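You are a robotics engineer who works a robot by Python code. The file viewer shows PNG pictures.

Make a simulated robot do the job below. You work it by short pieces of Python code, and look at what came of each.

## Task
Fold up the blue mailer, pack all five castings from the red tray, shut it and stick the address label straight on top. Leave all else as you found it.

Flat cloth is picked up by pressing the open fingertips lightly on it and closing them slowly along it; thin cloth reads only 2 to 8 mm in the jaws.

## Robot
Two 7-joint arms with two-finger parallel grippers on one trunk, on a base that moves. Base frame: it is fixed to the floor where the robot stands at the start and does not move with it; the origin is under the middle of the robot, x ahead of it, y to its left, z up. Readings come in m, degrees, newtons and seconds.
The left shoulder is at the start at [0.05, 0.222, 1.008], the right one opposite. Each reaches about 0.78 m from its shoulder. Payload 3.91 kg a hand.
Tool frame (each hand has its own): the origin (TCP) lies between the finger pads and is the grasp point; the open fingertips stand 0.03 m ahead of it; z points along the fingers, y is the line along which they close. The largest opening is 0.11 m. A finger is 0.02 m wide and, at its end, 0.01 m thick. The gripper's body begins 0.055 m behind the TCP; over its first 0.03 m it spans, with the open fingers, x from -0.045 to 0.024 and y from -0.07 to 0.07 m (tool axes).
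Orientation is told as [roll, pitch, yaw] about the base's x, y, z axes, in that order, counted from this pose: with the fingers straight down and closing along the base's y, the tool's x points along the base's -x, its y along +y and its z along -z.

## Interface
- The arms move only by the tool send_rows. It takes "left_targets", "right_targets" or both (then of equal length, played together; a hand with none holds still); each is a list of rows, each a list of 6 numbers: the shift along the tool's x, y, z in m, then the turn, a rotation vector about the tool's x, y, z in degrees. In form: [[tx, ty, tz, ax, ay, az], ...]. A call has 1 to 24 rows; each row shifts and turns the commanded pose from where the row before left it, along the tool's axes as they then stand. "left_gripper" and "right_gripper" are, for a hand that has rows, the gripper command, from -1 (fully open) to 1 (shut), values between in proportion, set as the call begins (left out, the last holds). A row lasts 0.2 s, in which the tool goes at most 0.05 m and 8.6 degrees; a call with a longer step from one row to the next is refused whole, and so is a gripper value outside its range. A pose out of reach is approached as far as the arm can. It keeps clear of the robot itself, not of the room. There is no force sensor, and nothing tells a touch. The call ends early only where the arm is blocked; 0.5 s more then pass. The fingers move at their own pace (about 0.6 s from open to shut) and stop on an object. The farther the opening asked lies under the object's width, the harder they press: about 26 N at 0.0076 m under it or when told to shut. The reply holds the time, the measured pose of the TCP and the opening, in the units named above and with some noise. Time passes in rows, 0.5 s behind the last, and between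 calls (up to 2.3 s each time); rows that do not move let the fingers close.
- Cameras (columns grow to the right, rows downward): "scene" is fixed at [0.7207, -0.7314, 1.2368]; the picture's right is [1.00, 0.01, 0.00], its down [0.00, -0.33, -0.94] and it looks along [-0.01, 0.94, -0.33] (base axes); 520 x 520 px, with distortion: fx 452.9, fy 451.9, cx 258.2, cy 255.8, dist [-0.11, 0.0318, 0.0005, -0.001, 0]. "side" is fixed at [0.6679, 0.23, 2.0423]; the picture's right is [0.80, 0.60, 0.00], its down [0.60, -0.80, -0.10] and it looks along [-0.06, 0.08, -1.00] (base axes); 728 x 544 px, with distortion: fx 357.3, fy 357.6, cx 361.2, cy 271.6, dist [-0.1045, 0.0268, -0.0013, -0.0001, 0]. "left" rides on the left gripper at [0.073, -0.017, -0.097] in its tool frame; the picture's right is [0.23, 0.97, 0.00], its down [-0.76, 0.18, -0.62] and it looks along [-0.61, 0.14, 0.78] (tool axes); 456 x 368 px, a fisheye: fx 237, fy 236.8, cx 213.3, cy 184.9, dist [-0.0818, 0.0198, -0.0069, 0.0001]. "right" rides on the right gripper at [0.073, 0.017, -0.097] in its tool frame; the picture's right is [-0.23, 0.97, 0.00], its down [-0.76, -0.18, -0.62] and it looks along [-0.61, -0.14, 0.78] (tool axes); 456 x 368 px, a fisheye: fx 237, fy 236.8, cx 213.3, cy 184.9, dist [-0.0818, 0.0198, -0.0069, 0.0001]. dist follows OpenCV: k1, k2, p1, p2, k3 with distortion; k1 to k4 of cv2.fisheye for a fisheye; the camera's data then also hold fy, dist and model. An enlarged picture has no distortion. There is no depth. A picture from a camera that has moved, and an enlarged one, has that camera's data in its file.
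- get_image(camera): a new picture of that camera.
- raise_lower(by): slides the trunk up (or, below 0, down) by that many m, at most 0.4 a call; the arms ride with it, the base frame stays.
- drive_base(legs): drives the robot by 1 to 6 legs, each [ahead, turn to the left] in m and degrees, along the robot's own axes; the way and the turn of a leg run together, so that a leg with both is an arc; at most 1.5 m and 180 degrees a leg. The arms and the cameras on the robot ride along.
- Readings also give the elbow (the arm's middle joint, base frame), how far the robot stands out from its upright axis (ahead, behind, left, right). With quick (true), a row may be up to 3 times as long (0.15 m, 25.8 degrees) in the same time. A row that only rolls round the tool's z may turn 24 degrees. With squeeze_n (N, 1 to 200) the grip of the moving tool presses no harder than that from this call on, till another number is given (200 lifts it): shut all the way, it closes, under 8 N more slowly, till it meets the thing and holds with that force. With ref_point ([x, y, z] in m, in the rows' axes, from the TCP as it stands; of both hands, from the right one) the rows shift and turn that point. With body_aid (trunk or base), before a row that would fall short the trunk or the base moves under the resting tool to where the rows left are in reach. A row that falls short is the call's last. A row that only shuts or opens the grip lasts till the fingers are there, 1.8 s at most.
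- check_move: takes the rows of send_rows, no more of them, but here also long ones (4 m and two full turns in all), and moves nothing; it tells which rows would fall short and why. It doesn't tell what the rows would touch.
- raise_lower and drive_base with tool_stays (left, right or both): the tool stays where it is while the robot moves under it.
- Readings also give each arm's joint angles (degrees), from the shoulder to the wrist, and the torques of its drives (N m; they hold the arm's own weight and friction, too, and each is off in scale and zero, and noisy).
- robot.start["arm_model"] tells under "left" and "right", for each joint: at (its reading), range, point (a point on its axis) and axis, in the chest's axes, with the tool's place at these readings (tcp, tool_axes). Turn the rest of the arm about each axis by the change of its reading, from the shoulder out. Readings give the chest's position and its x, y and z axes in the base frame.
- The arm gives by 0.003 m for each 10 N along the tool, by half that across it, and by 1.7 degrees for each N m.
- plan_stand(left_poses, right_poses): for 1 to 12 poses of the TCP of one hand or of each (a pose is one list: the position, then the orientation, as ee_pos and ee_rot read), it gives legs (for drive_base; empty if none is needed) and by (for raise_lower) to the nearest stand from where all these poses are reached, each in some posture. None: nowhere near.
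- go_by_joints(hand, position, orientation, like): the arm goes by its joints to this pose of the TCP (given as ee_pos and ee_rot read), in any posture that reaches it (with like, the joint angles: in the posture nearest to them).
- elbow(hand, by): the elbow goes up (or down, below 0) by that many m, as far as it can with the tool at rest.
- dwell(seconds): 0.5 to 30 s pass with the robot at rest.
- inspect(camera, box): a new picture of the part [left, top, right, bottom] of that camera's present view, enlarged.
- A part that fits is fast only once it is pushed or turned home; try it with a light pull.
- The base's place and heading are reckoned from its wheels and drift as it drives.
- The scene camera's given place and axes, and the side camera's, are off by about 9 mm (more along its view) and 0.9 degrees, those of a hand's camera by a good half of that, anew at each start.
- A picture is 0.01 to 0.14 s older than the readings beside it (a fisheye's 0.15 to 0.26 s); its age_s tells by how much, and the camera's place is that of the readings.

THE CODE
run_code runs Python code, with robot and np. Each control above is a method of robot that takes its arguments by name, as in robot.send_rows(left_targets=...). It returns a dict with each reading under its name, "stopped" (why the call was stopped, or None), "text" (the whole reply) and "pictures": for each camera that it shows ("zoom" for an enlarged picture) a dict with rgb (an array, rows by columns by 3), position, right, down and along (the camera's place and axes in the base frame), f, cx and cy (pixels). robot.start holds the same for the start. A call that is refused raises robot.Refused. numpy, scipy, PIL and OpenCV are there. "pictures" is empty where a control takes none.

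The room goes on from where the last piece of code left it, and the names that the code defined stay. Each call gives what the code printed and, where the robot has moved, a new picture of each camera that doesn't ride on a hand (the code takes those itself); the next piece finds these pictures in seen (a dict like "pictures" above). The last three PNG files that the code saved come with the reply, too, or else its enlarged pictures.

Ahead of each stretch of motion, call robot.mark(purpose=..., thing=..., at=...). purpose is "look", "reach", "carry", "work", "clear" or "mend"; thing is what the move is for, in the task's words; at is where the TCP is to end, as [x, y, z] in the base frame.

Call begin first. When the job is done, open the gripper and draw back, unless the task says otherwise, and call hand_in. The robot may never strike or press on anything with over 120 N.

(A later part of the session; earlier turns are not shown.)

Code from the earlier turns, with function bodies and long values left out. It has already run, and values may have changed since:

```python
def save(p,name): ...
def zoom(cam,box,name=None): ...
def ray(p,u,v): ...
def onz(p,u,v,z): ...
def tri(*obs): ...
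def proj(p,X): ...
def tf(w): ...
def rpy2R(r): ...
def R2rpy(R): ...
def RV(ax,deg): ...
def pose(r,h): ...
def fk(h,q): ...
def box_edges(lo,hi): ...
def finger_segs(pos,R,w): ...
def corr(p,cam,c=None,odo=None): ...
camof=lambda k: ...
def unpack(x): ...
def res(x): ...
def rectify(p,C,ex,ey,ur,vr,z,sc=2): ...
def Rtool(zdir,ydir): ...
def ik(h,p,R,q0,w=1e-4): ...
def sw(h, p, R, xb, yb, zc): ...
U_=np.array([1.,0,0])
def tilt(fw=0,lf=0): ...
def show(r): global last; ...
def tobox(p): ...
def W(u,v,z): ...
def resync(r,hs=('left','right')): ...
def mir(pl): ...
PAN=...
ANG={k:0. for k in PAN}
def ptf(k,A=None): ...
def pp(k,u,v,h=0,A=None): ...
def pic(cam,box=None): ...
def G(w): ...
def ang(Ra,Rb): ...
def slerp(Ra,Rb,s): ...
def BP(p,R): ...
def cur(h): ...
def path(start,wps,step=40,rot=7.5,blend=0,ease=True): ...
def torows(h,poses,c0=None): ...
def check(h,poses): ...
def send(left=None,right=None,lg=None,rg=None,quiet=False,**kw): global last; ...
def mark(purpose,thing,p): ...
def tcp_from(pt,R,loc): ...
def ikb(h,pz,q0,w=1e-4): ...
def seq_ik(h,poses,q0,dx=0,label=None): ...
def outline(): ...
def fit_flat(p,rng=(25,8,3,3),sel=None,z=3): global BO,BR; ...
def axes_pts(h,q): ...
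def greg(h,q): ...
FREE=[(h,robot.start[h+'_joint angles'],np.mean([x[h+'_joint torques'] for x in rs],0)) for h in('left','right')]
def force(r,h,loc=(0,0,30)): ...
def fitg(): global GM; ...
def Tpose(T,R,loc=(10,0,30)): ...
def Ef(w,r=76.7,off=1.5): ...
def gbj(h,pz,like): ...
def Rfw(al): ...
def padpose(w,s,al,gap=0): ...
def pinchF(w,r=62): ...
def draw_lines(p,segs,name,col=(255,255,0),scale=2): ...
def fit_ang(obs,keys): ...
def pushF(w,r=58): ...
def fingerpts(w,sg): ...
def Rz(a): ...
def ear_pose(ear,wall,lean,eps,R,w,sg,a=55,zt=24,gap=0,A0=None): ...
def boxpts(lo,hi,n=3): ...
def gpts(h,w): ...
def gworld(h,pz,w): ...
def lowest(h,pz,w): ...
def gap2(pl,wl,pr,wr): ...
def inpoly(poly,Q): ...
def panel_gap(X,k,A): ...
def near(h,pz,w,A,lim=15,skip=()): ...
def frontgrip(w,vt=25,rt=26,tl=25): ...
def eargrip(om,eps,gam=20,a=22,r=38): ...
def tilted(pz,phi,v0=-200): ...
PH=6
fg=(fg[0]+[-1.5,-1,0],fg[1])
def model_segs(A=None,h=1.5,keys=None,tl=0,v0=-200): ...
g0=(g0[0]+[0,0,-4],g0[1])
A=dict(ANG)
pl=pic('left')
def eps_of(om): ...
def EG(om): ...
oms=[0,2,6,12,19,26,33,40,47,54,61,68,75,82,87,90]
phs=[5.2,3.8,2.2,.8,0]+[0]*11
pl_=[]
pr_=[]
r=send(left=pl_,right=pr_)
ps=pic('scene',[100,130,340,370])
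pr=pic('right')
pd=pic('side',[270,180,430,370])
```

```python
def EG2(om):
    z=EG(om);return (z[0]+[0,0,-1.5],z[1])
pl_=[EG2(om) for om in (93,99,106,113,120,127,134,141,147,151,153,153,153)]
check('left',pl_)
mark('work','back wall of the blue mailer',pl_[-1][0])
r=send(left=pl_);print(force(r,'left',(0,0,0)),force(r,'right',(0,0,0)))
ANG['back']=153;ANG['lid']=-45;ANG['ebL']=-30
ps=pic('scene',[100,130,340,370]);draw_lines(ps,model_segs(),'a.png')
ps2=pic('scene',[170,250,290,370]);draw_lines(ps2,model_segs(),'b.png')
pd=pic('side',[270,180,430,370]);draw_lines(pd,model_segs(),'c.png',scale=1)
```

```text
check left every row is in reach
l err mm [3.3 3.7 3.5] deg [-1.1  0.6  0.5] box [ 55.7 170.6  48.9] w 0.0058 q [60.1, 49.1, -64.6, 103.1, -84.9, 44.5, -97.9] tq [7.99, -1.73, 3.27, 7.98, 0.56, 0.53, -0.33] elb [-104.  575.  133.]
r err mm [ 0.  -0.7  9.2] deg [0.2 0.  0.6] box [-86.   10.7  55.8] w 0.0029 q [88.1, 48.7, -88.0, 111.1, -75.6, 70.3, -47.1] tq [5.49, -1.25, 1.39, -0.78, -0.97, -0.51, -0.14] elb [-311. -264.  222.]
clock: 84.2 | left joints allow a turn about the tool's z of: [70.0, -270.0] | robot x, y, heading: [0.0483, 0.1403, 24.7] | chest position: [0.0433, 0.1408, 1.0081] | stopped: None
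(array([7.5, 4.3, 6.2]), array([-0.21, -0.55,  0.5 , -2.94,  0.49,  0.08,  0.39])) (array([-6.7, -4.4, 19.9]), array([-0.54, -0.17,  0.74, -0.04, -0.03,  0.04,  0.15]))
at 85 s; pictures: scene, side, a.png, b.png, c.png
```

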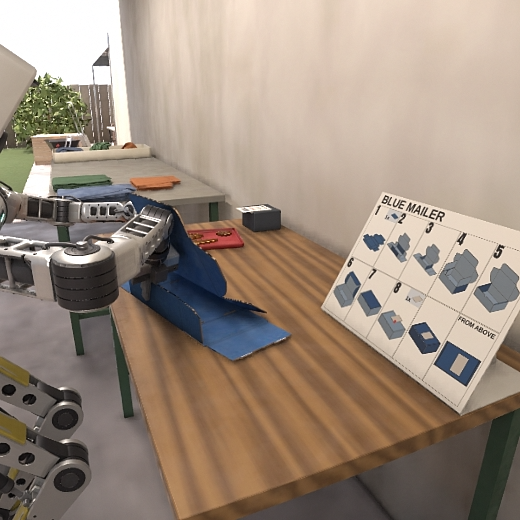

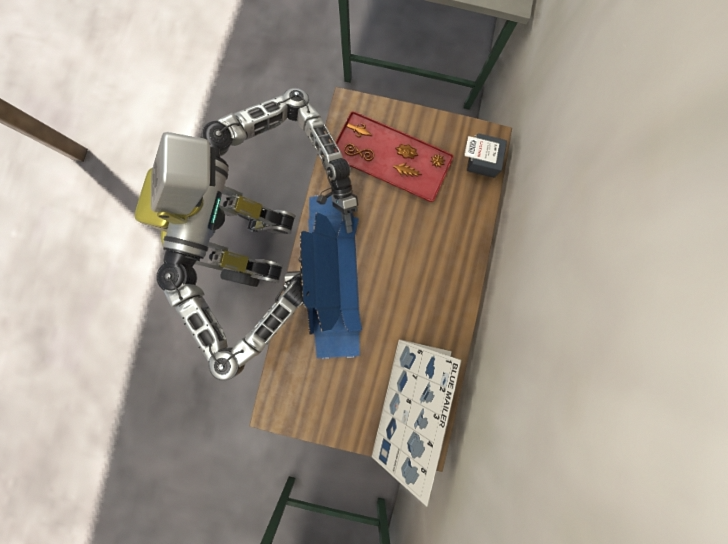

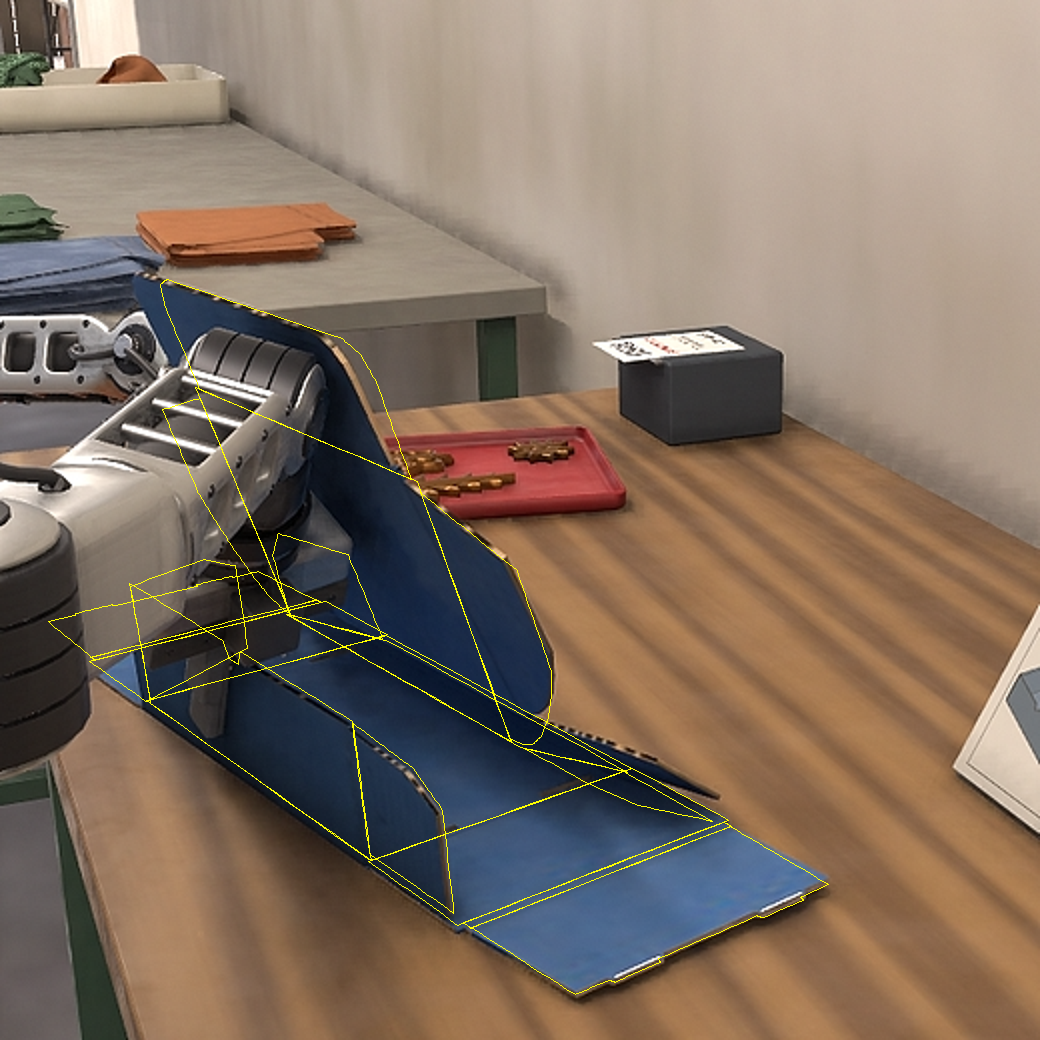

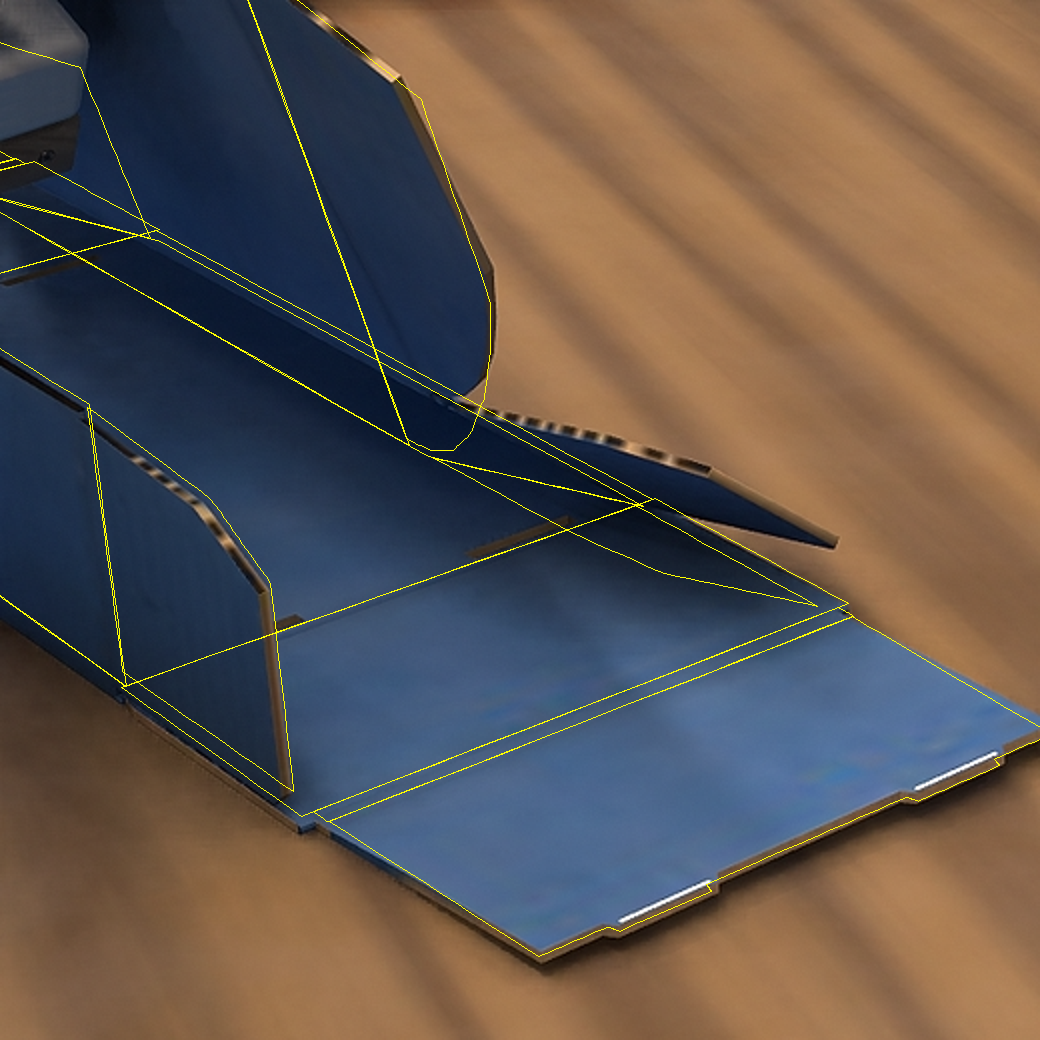

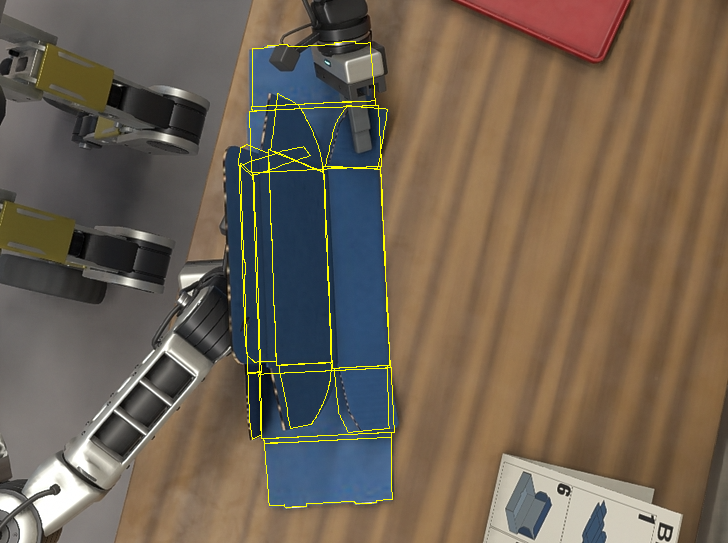

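```python
ANG['ebR']=-15
fit_ang([(ps2,'back',159,-124,0,455/2,398/2),(ps2,'ebR',142,-202,0,712/2,470/2),(ps2,'ebR',86.5,-201.5,0,837/2,544/2),(ps2,'flR',287.5,-185.5,0,399/2,79/2),(ps2,'flR',230,-185.5,0,491/2,272/2)],['back','ebR','lid','flR'])
for om in (160,166,170): print(om,lowest('left',EG2(om),6),near('left',EG2(om),6,dict(ANG,back=om-12,lid=-42),skip=('ebL',)))
```

```text
{'back': np.float64(142.4), 'ebR': np.float64(-10.7), 'lid': np.float64(-28.1), 'flR': np.float64(1.9)} res [-1.   0.6 -1.4  0.4  3.1  0.2 -0.8 -0.6 -1.4 -2.1]
160 {'fing': 16, 'body': 33, 'wrist': 78, 'cam': 109} {'fing-back': 11, 'fing-outL': 13, 'cam-flL': 10}
166 {'fing': 14, 'body': 34, 'wrist': 77, 'cam': 101} {'fing-back': 11, 'fing-outL': 11, 'cam-flL': 6}
170 {'fing': 12, 'body': 29, 'wrist': 72, 'cam': 91} {'fing-back': 11, 'fing-outL': 9, 'cam-flL': 6}
at 85 s; pictures: none, as the robot has not moved
```

```python
def EG2(om):
    pz=eargrip(om,max(eps_of(om),-31),a=25,r=37)[0];return (pz[0]+[1,-3,-1.5],pz[1])
pl_=[EG2(om) for om in (156,160,163,163,163,163)]
r=send(left=pl_);print(force(r,'left',(0,0,0)),force(r,'right',(0,0,0)))
ANG['back']=150;ANG['lid']=-38
ps2=pic('scene',[170,250,290,370]);draw_lines(ps2,model_segs(),'b.png')
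```

```text
l err mm [5.8 5.3 2.9] deg [-1.   0.5  0.3] box [ 50.9 171.8  42.9] w 0.008 q [59.1, 51.2, -66.5, 108.7, -96.7, 38.9, -95.6] tq [5.99, -2.86, 1.85, 10.32, 0.86, 0.25, -0.42] elb [-109.  586.  130.]
r err mm [-0.5 -0.8  9.2] deg [0.3 0.2 0.7] box [-86.6  10.5  55.8] w 0.0029 q [88.1, 48.8, -88.0, 111.0, -75.3, 70.5, -47.5] tq [5.76, -1.92, 1.31, -0.91, -1.06, -0.74, 0.0] elb [-307. -265.  224.]
clock: 86.6 | left joints allow a turn about the tool's z of: [80.0, -270.0] | robot x, y, heading: [0.0482, 0.1403, 24.7] | chest position: [0.0432, 0.141, 1.0082] | stopped: None
(array([11.2,  6.2,  6.4]), array([ 0.59, -1.05,  1.03, -3.51,  0.65,  0.21,  0.48])) (array([-7.9, -5.3, 20.4]), array([-0.83,  0.15,  0.91, -0.02, -0.01,  0.01,  0.01]))
at 87 s; pictures: scene, side, b.png
```

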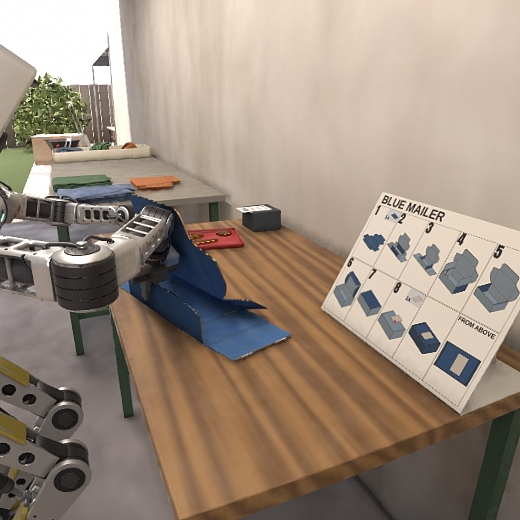

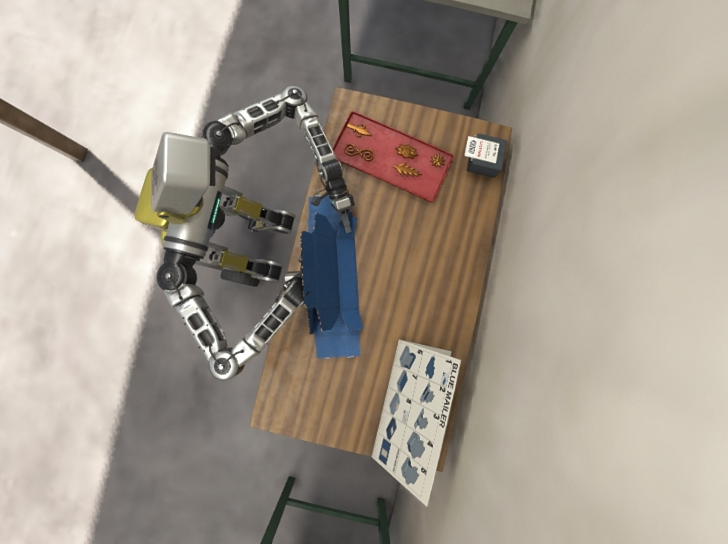

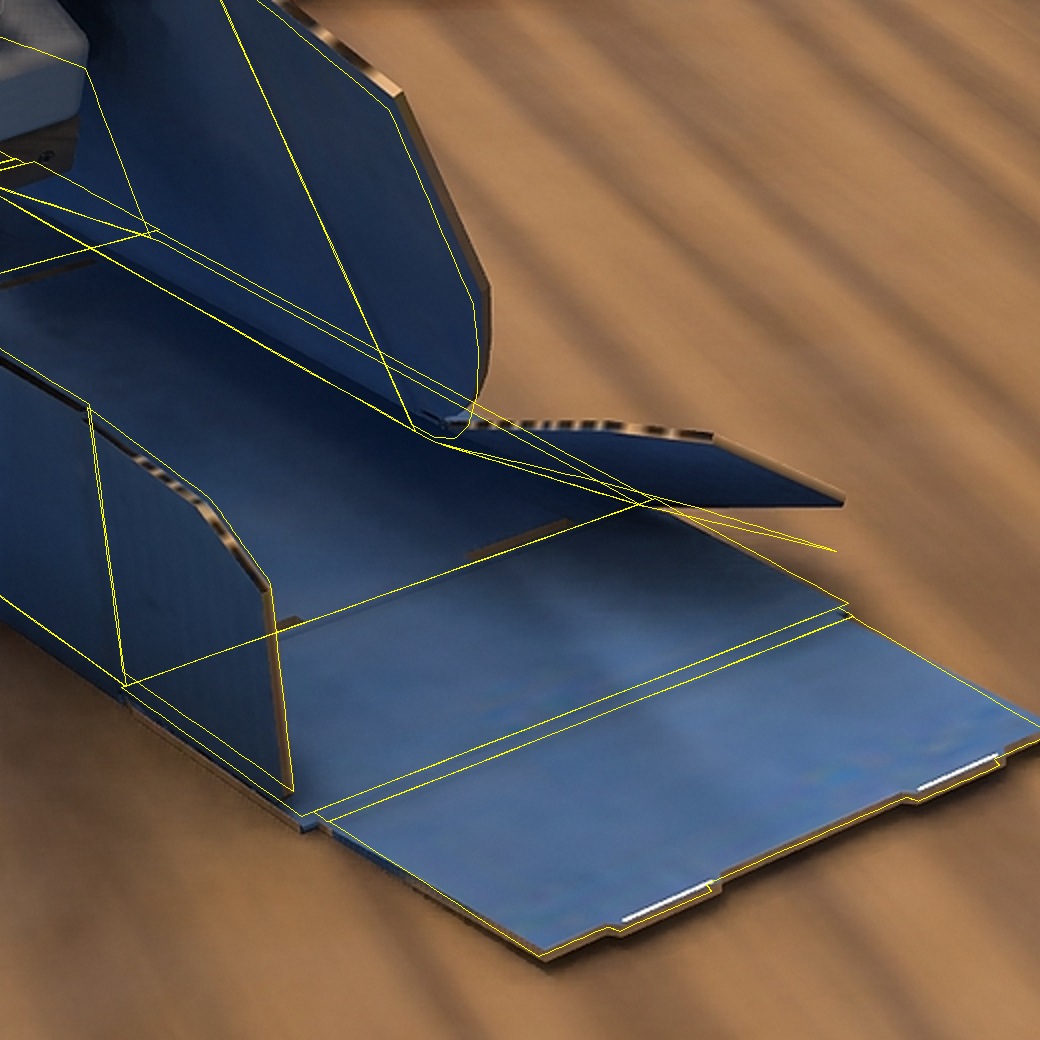

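```python
pl_=[EG2(om) for om in (160,153,146,139,132,125,118,111,104,97,91,88)]
mark('work','back wall of the blue mailer',pl_[-1][0])
r=send(left=pl_);print(force(r,'left',(0,0,0)),force(r,'right',(0,0,0)))
ANG.update(back=88,lid=-3,ebL=0,ebR=0,flR=0,front=85)
ps=pic('scene',[100,130,340,370]);draw_lines(ps,model_segs(),'a.png')
pd=pic('side',[270,180,430,370]);draw_lines(pd,model_segs(),'c.png',scale=1)
```

```text
l err mm [-1.2 -1.1  0.4] deg [ 0.9  0.3 -0. ] box [ 81.6 173.1  47.7] w 0.0026 q [56.8, 47.6, -63.5, 91.0, -55.6, 41.7, -60.1] tq [11.44, 3.3, 10.31, 1.89, 0.76, -1.47, -0.05] elb [-102.  569.  117.]
r err mm [ 0.6 -0.6  9.1] deg [-0.  -0.2  0.3] box [-85.4  10.7  55.7] w 0.0029 q [88.3, 48.7, -88.0, 111.2, -75.8, 70.2, -46.7] tq [5.29, -1.11, 0.8, -0.25, -0.77, -0.09, -0.11] elb [-310. -267.  221.]
clock: 89.8 | left joints allow a turn about the tool's z of: [120.0, -300.0] | robot x, y, heading: [0.0482, 0.1403, 24.7] | chest position: [0.0442, 0.14, 1.0074] | stopped: None
(array([-4.2, -1. , -2. ]), array([ 2.66, -0.59, -0.89, -0.44, -0.33,  0.23,  0.05])) (array([-4.4, -3.6, 19.9]), array([-0.73, -0.07,  0.89, -0.12, -0.01,  0.04,  0.12]))
at 90 s; pictures: scene, side, a.png, c.png
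```

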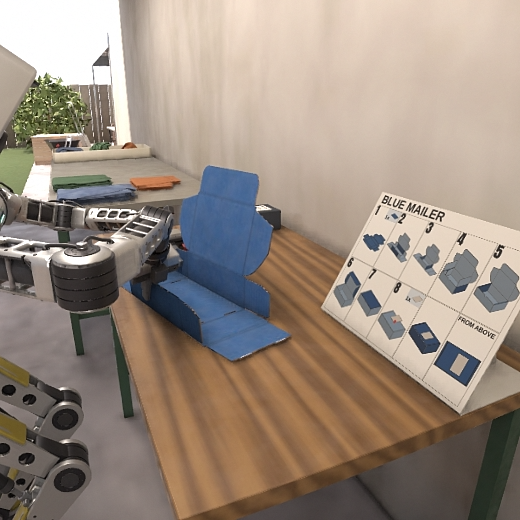

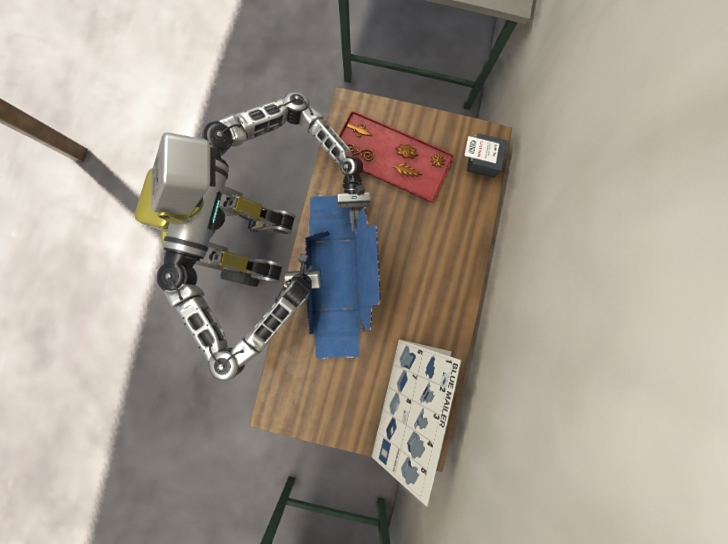

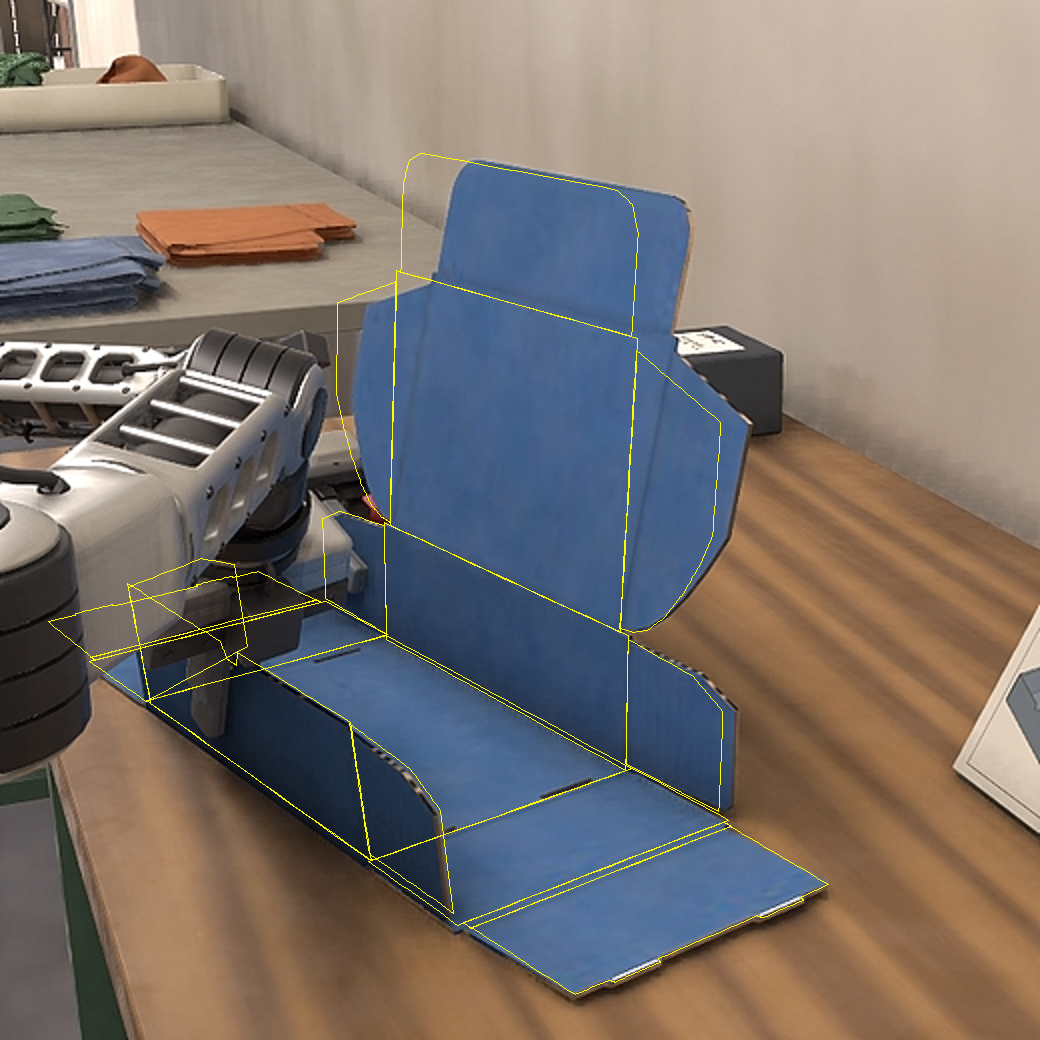

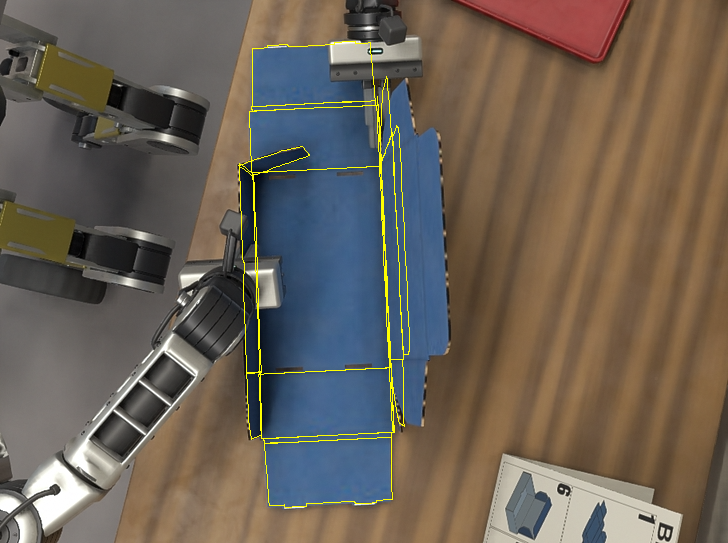

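```python
ANG.update(lid=-12,ebR=-7)
sl=28;Re=Rtool([0,-np.cos(np.radians(sl)),-np.sin(np.radians(sl))],-U_);we=90
def tips(u,v,z,R): return (np.array([u,v,z],float)-R[:,2]*30,R)
e_end=ear_pose('ebL','back',84,148,Re,we,-1,a=47,zt=22);print(e_end[0]+Re[:,2]*30)
for e in(0,20,40): print(ear_pose('ebL','back',87,e,Re,we,-1,a=55,zt=22)[0]+Re[:,2]*30)
vend=(e_end[0]+Re[:,2]*30)
p0,Rl=cur('left')
pl_=path((p0,Rl),[(p0+[-6,6,0],Rl,6),(*tips(42,180,24,Re),16),(*tips(20,176,22,Re),14),(*tips(4,163,22,Re),14),(*tips(0,140,22,Re),14),(*tips(vend[0],vend[1],22,Re),12)],blend=.8)
pl_+=[pl_[-1]]*3
print(len(pl_),lowest('left',pl_[-1],we),gap2(pl_[-1],we,cur('right'),3),[near('left',z,we,ANG,lim=8,skip=('ebL','efL')) for z in pl_]);check('left',pl_)
```

```text
[ 3.8096 87.296  22.    ]
[ 41.0614 179.      22.    ]
[ 21.2961 178.464   22.    ]
[  3.7081 171.6459  22.    ]
18 {'fing': 13, 'body': 24, 'wrist': 52, 'cam': 136} 58 [{}, {}, {}, {}, {}, {}, {}, {}, {}, {}, {}, {}, {}, {}, {}, {}, {}, {}]
check left every row is in reach
at 90 s; pictures: scene, side
```

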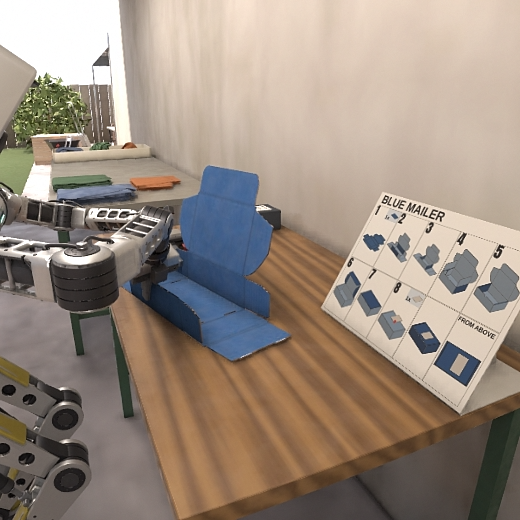

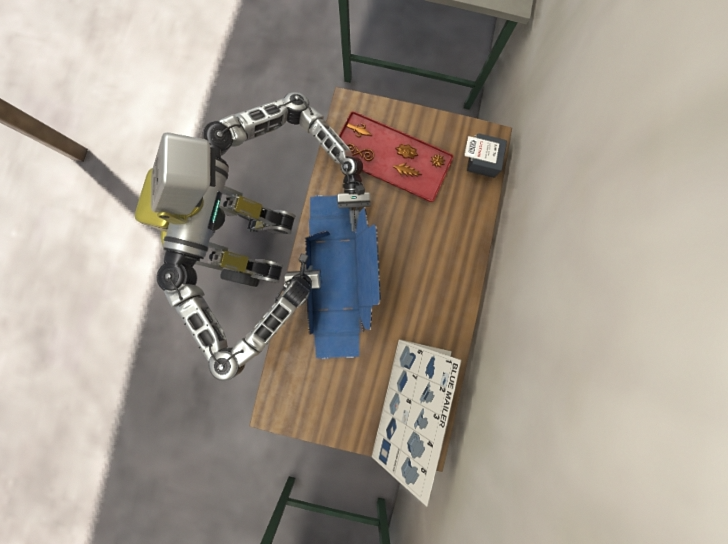

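```python
pl_=path((p0,Rl),[(p0+[-6,6,0],Rl,6),(*tips(42,178,24,Re),16),(*tips(21,175,22,Re),14),(*tips(5,163,22,Re),14),(*tips(1,140,22,Re),14),(*tips(3,85,22,Re),12)],blend=.8)
pl_+=[pl_[-1]]*4
mark('work','left ears of the blue mailer',pl_[-1][0])
r=send(left=pl_,lg=G(we));print(force(r,'left'),force(r,'right',(0,0,0)))
ANG.update(back=84,ebL=148,efL=142)
pl=pic('left');draw_lines(pl,model_segs(),'b.png')
ps=pic('scene',[130,160,300,370]);draw_lines(ps,model_segs(),'a.png')
pd=pic('side',[285,205,385,280]);draw_lines(pd,model_segs(),'c.png',scale=1)
```

```text
l err mm [-0.6  0.1  0.6] deg [-0.3  0.  -0. ] box [  2.4 111.6  36.7] w 0.0903 q [64.2, 44.5, -77.6, 106.2, -82.6, 30.4, -30.2] tq [9.16, 1.58, 7.86, 1.79, 0.25, -0.88, 0.01] elb [-86. 554. 134.]
r err mm [ 0.6 -0.5  9.1] deg [-0.  -0.2  0.3] box [-85.4  10.8  55.7] w 0.0029 q [88.0, 48.7, -88.2, 111.2, -76.1, 69.9, -46.8] tq [5.09, -1.18, 0.79, -0.21, -0.67, -0.05, -0.13] elb [-309. -266.  218.]
clock: 94.2 | left joints allow a turn about the tool's z of: [140.0, -320.0] | robot x, y, heading: [0.0482, 0.1403, 24.7] | chest position: [0.0453, 0.1398, 1.0091] | stopped: None
(array([-1.2, -0.3,  1. ]), array([ 2.01, -0.81, -0.31,  0.01, -0.22,  0.23, -0.01])) (array([-3.9, -3.8, 20. ]), array([-0.63, -0.08,  0.82,  0.03, -0.03,  0.04,  0.14]))
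at 94 s; pictures: scene, side, b.png, a.png, c.png
```

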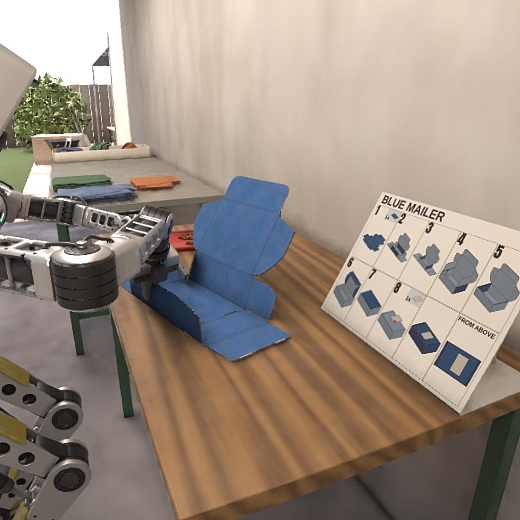

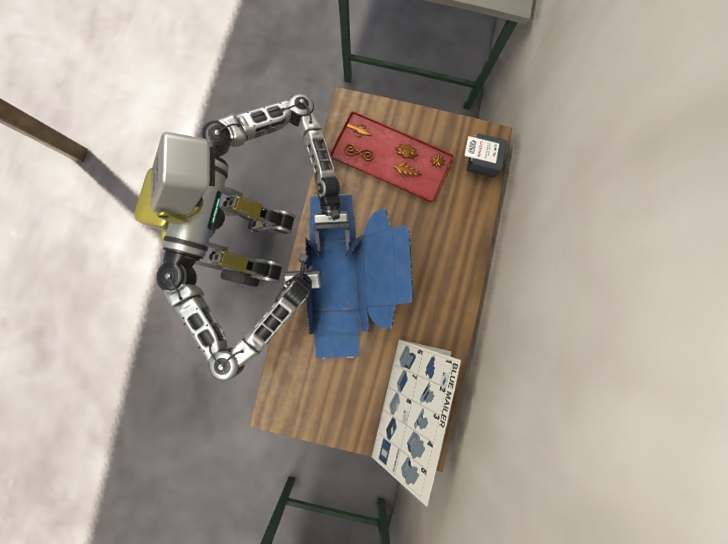

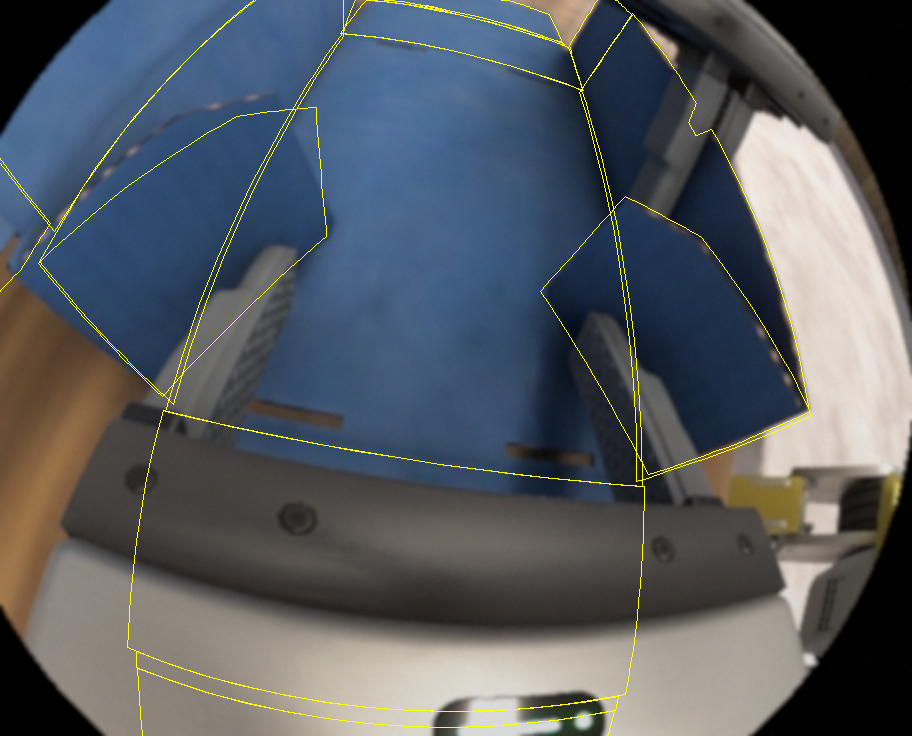

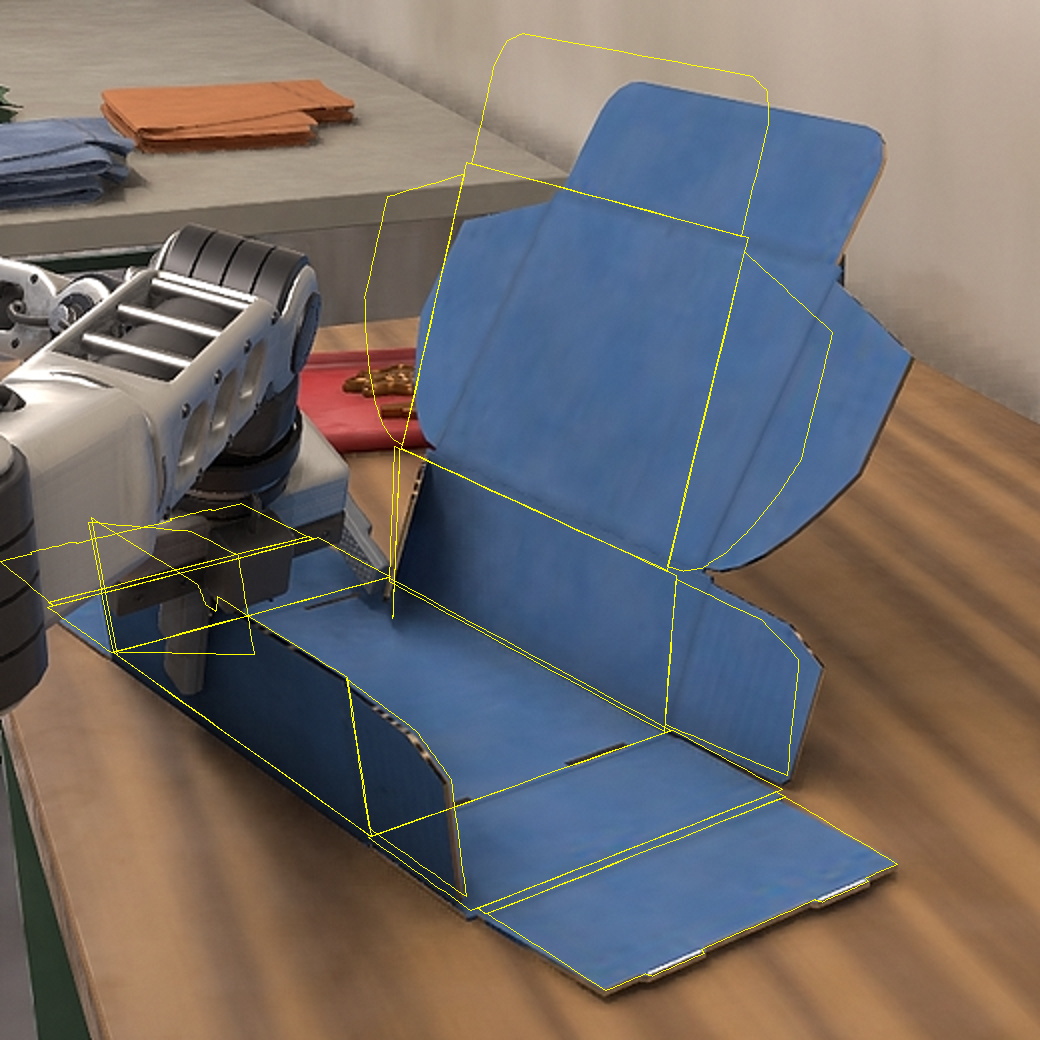

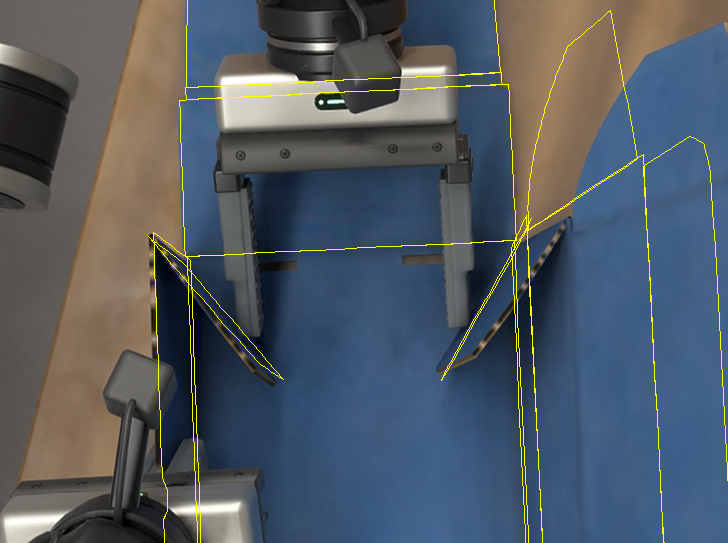

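```python
pl_=path(cur('left'),[(*tips(3,110,23,Re),10),(*tips(3,165,30,Re),16)],blend=.7)
mark('clear','left ears of the blue mailer',pl_[-1][0])
r=send(left=pl_);FREE.append(('left',r['left_joint angles'],r['left_joint torques']));print(fitg()[-7:],GM)
ANG.update(back=72,ebL=78,efL=76,lid=-14)
pl=pic('left');draw_lines(pl,model_segs(),'b.png')
ps=pic('scene',[130,160,300,370]);draw_lines(ps,model_segs(),'a.png')
pd=pic('side',[285,205,385,280]);draw_lines(pd,model_segs(),'c.png',scale=1)
```

```text
l err mm [-0.7 -2.1 -2.3] deg [-0.2  0.1 -0.3] box [  2.3 189.4  41.8] w 0.0904 q [58.4, 58.4, -70.6, 112.2, -69.4, 34.7, -44.4] tq [8.3, 4.26, 8.63, 1.77, 0.41, -0.8, -0.01] elb [-128.  617.  143.]
r err mm [ 0.6 -0.5  9.1] deg [-0.  -0.2  0.3] box [-85.4  10.8  55.7] w 0.0029 q [88.0, 48.7, -88.2, 111.2, -76.1, 69.9, -46.8] tq [5.21, -1.27, 0.91, -0.34, -0.66, 0.0, -0.15] elb [-309. -266.  218.]
clock: 96.3 | left joints allow a turn about the tool's z of: [130.0, -300.0] | robot x, y, heading: [0.0483, 0.1403, 24.7] | chest position: [0.0454, 0.1398, 1.0091] | stopped: None
[ 1.87 -2.8  -1.21  0.56 -0.06  0.18  0.01] [1.2083 2.413  0.0954 0.0081]
at 96 s; pictures: scene, side, b.png, a.png, c.png
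```

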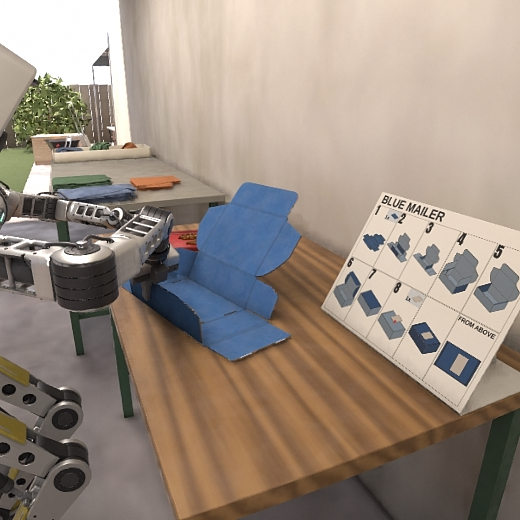

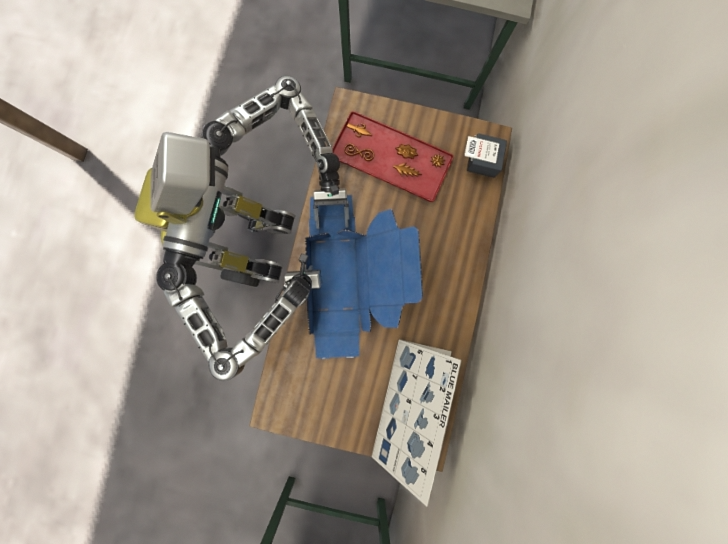

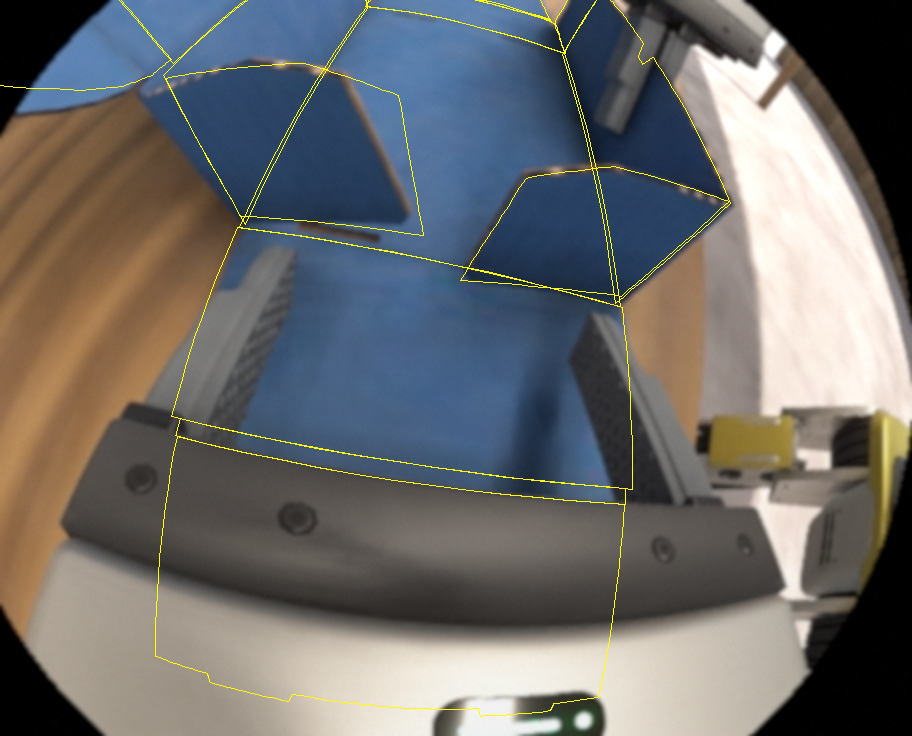

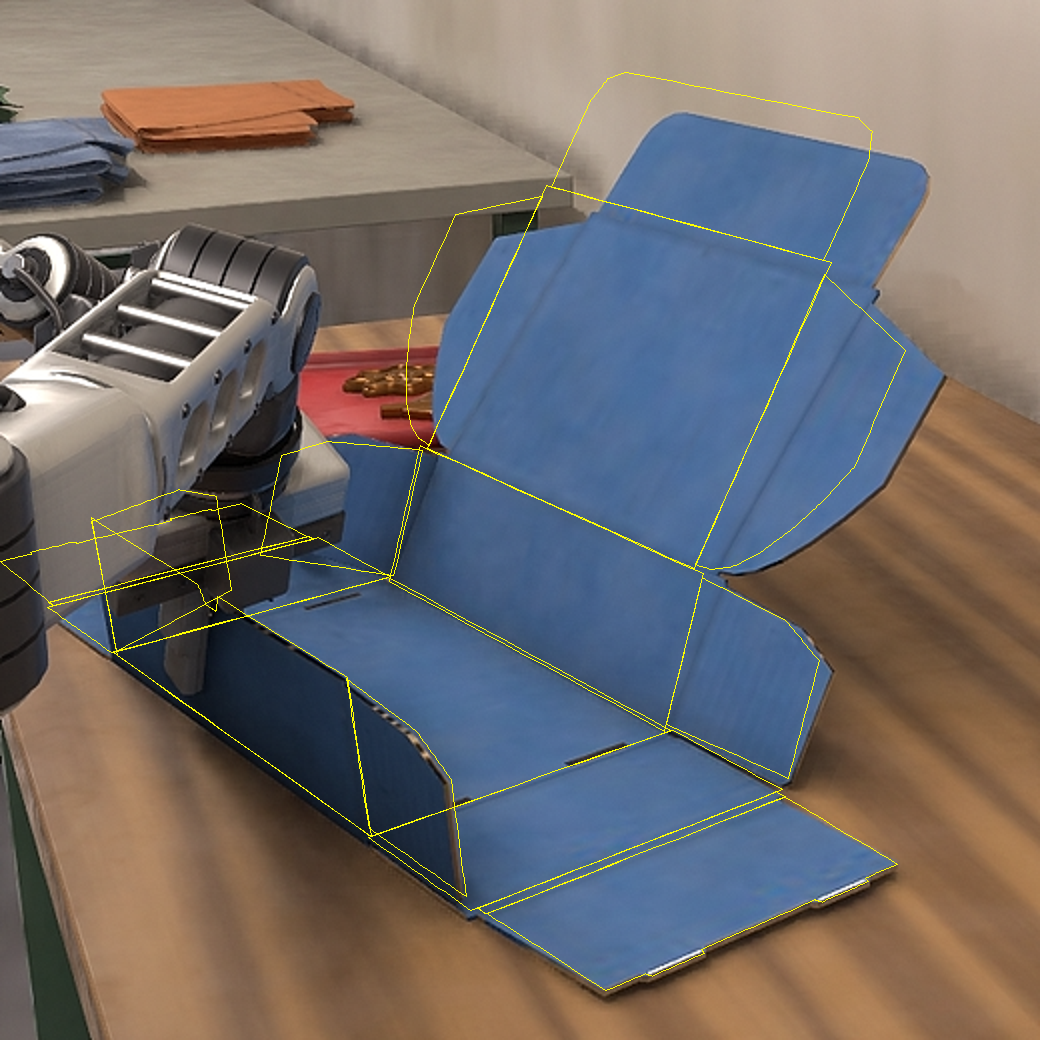

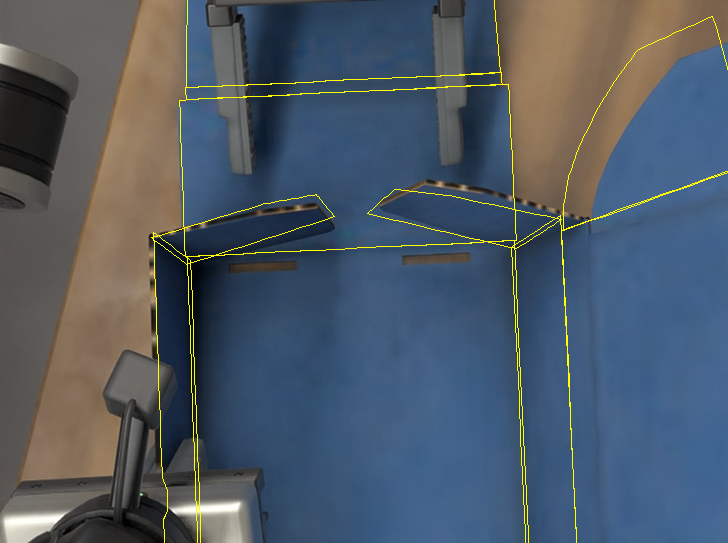

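```python
ANG.update(back=63,ebL=79,efL=79,lid=-14)
from scipy.optimize import minimize
def chain(q,base=(127,1.5),b0=0):
    a=np.radians(np.cumsum(q)+b0);L=[79.3,6,75.7];P=[np.array(base,float)]
    for l,x in zip(L,a): P.append(P[-1]+l*np.array([np.cos(x),np.sin(x)]))
    return np.array(P),a
def fing2d(tcp,tl,w):
    z=np.array([-np.sin(np.radians(tl)),-np.cos(np.radians(tl))]);y=np.array([z[1],-z[0]]) # y points inward
    pr=[(0,30),(6.5,30),(9,29),(10,26.5),(10,4.5),(14.5,4),(14,-8),(12,-20),(13,-42),(0,-42)]
    return [np.array([tcp+sg*(w/2+a)*y+b*z for a,b in pr]) for sg in(1,-1)]
def sdist(poly,Q):
    a=poly;b=np.roll(poly,-1,0);e=b-a;d=Q[:,None]-a[None];s=np.clip((d*e).sum(2)/(e*e).sum(1),0,1);r=d-s[...,None]*e;n=np.linalg.norm(r,axis=2);i=n.argmin(1);k=np.arange(len(Q))
    dist=n[k,i];nr=r[k,i]/np.maximum(dist,1e-9)[:,None];ins=inpoly(poly,Q)
    return np.where(ins,-dist,dist),np.where(ins[:,None],-nr,nr),i
SS=np.r_[np.linspace(30,79.3,34)],np.linspace(0,75.7,77)
def cpts(q,base,b0):
    P,a=chain(q,base,b0);return np.r_[P[0]+SS[0][:,None]*[np.cos(a[0]),np.sin(a[0])],P[2]+SS[1][:,None]*[np.cos(a[2]),np.sin(a[2])]]
def simulate(traj,rho=1,mu=.4,mup=.9,k=3.,sub=5,q0=(0,0,0)):
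    q=np.array(q0,float);qp=np.zeros(3);K=np.array([k,k*rho,k*rho]);out=[];Kc=8.
    prev=np.array(traj[0],float)
    for row in traj[1:]:
        row=np.array(row,float)
        for s in range(1,sub+1):
            c=prev+(row-prev)*s/sub;c0=prev+(row-prev)*(s-1)/sub
            def basep(c): return tilted(((0,127,1.5),np.eye(3)),c[4])[0][1:]
            F=fing2d(c[:2],c[2],c[3]);F0=fing2d(c0[:2],c0[2],c0[3]);X0=cpts(q,basep(c0),c0[4]);bs=basep(c)
            lag=[]
            for f,f0 in zip(F,F0):
                d,n,i=sdist(f0,X0);m=d<1.5
                if m.any():
                    th=np.radians(-(c[2]-c0[2]));Q=np.array([[np.cos(th),-np.sin(th)],[np.sin(th),np.cos(th)]])
                    lag.append((m,(X0[m]-f0[0])@Q.T+f[0],np.c_[-n[m,1],n[m,0]],Kc*(1.5-d[m])*np.where((i[m]==9)|(np.linalg.norm(X0[m]-f0[0],axis=1)<1.8),mup,mu)))
            act=[sdist(f,X0)[0]<9 for f in F]
            def E(x):
                X=cpts(x,bs,c[4]);e=.5*(K*(x-qp)**2).sum()*np.pi/180+.055*(X[12,1]+X[72,1])
                for f,m in zip(F,act):
                    if m.any(): e+=.5*Kc*(np.minimum(sdist(f,X[m])[0]-1.5,0)**2).sum()
                for m,Xr,t,fN in lag: e+=(fN*np.sqrt((((X[m]-Xr)*t).sum(1))**2+.003)).sum()
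                e+=2*max(x[0]-90,0)**2+.5*(np.minimum(X[[33,-1],1]-1.5,0)**2).sum()+2*(np.maximum(x[1:]-[100,110],0)**2).sum()+.004*((x-q)**2).sum()
                return e
            q=minimize(E,q,method='BFGS',options=dict(maxiter=25,gtol=2e-3)).x
            qp=np.clip(qp,q-62,q+62)
        prev=row;X=cpts(q,bs,c[4]);dd=[sdist(f,X)[0] for f in F]
        out.append((q[0],q[1]+q[2],q.sum()+c[4],(dd[0].argmin()-34) if dd[0].min()<1.6 else -99,dd[1].min()))
    return np.array(out)
def side_row(al,th,tl,w,s=24,ph=0,d=None):
    """TCP (v,z) with the inner finger on the inner wall; al outer angle, th top bend"""
    bs=tilted(((0,127,1.5),np.eye(3)),ph)[0][1:]
    P,a=chain([al,th/2,th/2],bs,ph);e=np.array([np.cos(a[2]),np.sin(a[2])]);no=np.array([e[1],-e[0]])
    z=np.array([-np.sin(np.radians(tl)),-np.cos(np.radians(tl))]);y=np.array([z[1],-z[0]]);be=np.degrees(a[2])
    if be<90-tl: tcp=P[3]-y*1.5-y*(w/2+10)-z*(30-s)
    else:
        loc=np.array([(0,30),(6.5,30),(9,29),(10,26.5)]);off=np.array([(w/2+p)*y+b*z for p,b in loc]);j=(off@no).argmin()
        tcp=P[2]+e*(d or 75.7-s)+no*1.5-off[j]
    return [tcp[0],tcp[1],tl,w,ph]
w2=60
plan=[(0,0,25,18,7.5,None),(2,8,25,20,6,None),(7,18,25,21,4,None),(13,28,24,22,2,None),(19,40,22,22,0,None),(26,50,20,22,0,None),(33,60,18,22,0,54),(41,69,18,22,0,54),(50,77,18,22,0,54),(60,83,18,22,0,54),(70,87,18,22,0,54),(80,90,18,22,0,53),(87,94,16,22,0,52),(90,103,12,22,0,51),(90,114,7,22,0,54),(90,124,3,22,0,59),(90,131,0,22,0,65)]
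traj=[side_row(a,t,tl,w2,s,ph,d) for a,t,tl,s,ph,d in plan]
print(np.round(traj,1))
import time;t0=time.time()
for rho in(.5,1,2):
    print(rho);print(np.round(simulate([np.array(traj[0])+[8,0,0,0,0]]+traj,rho,sub=8)).T,time.time()-t0)
```

```text
[[326.3  58.5  25.   60.    7.5]
 [324.1  60.3  25.   60.    6. ]
 [317.2  68.8  25.   60.    4. ]
 [305.1  78.4  24.   60.    2. ]
 [287.1  87.9  22.   60.    0. ]
 [263.1 103.9  20.   60.    0. ]
 [241.1 116.9  18.   60.    0. ]
 [217.3 126.1  18.   60.    0. ]
 [192.9 127.8  18.   60.    0. ]
 [167.2 127.   18.   60.    0. ]
 [146.6 121.3  18.   60.    0. ]
 [123.2 114.5  18.   60.    0. ]
 [112.1 106.2  16.   60.    0. ]
 [107.9  97.6  12.   60.    0. ]
 [105.5  89.6   7.   60.    0. ]
 [103.5  80.3   3.   60.    0. ]
 [101.5  71.8   0.   60.    0. ]]
0.5
[[ -1.   2.   7.  12.  18.  22.  30.  35.  -0.  -0.  -0.  -0.  -0.  -0.  -0.  -0.  -0.]
 [  2.   9.  18.  30.  42.  57.  65.  78.   8.   0.   0.   0.   0.   0.   0.   0.   0.]
 [  8.  16.  29.  44.  60.  79.  95. 112.   8.   0.   0.   0.   0.   0.   0.   0.   0.]
 [ 76.  76.  76.  76.  76.  58.  56.  63. -99. -99. -99. -99. -99. -99. -99. -99. -99.]
 [ 71.  71.  71.  71.  71.  70.  65.  53.  84.  86.  80.  74.  68.  62.  57.  50.  44.]] 4.1144609451293945
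1
[[ -1.   3.  10.  16.  22.  25.  40.  50.  59.  71.  81.  91.  91.  91.  90.  90.  90.]
 [  1.   6.  13.  22.  35.  51.  46.  52.  62.  67.  72.  76.  90. 102. 113. 123. 130.]
 [  8.  15.  27.  40.  57.  76.  86. 102. 121. 138. 153. 167. 180. 193. 204. 214. 220.]
 [ 76.  76.  76.  76.  76.  55.  46.  43.  43.  42.  39.  38.  47.  50.  53.  58.  64.]
 [ 71.  71.  71.  71.  71.  71.  68.  61.  47.  36.  26.  16.   6.   5.   5.   5.   5.]] 14.211268901824951
2
[[ -0.   4.  12.  17.  22.  25.  50.  61.  75.  89.  91.  92.  92.  92.  92.  91.  91.]
 [  1.   3.   8.  20.  35.  51.  26.  23.  21.  18.  49.  74.  88. 101. 112. 123. 130.]
 [  8.  14.  24.  39.  57.  76.  76.  85.  96. 107. 140. 166. 180. 193. 204. 214. 221.]
 [ 76.  76.  76.  76.  76.  76.  62.  37.  29.  26.  27.  37.  45.  48.  52.  57.  63.]
 [ 71.  71.  71.  71.  71.  70.  74.  69.  64.  59.  41.  18.   8.   6.   6.   6.   5.]] 23.76755976676941
at 96 s; pictures: none, as the robot has not moved
```

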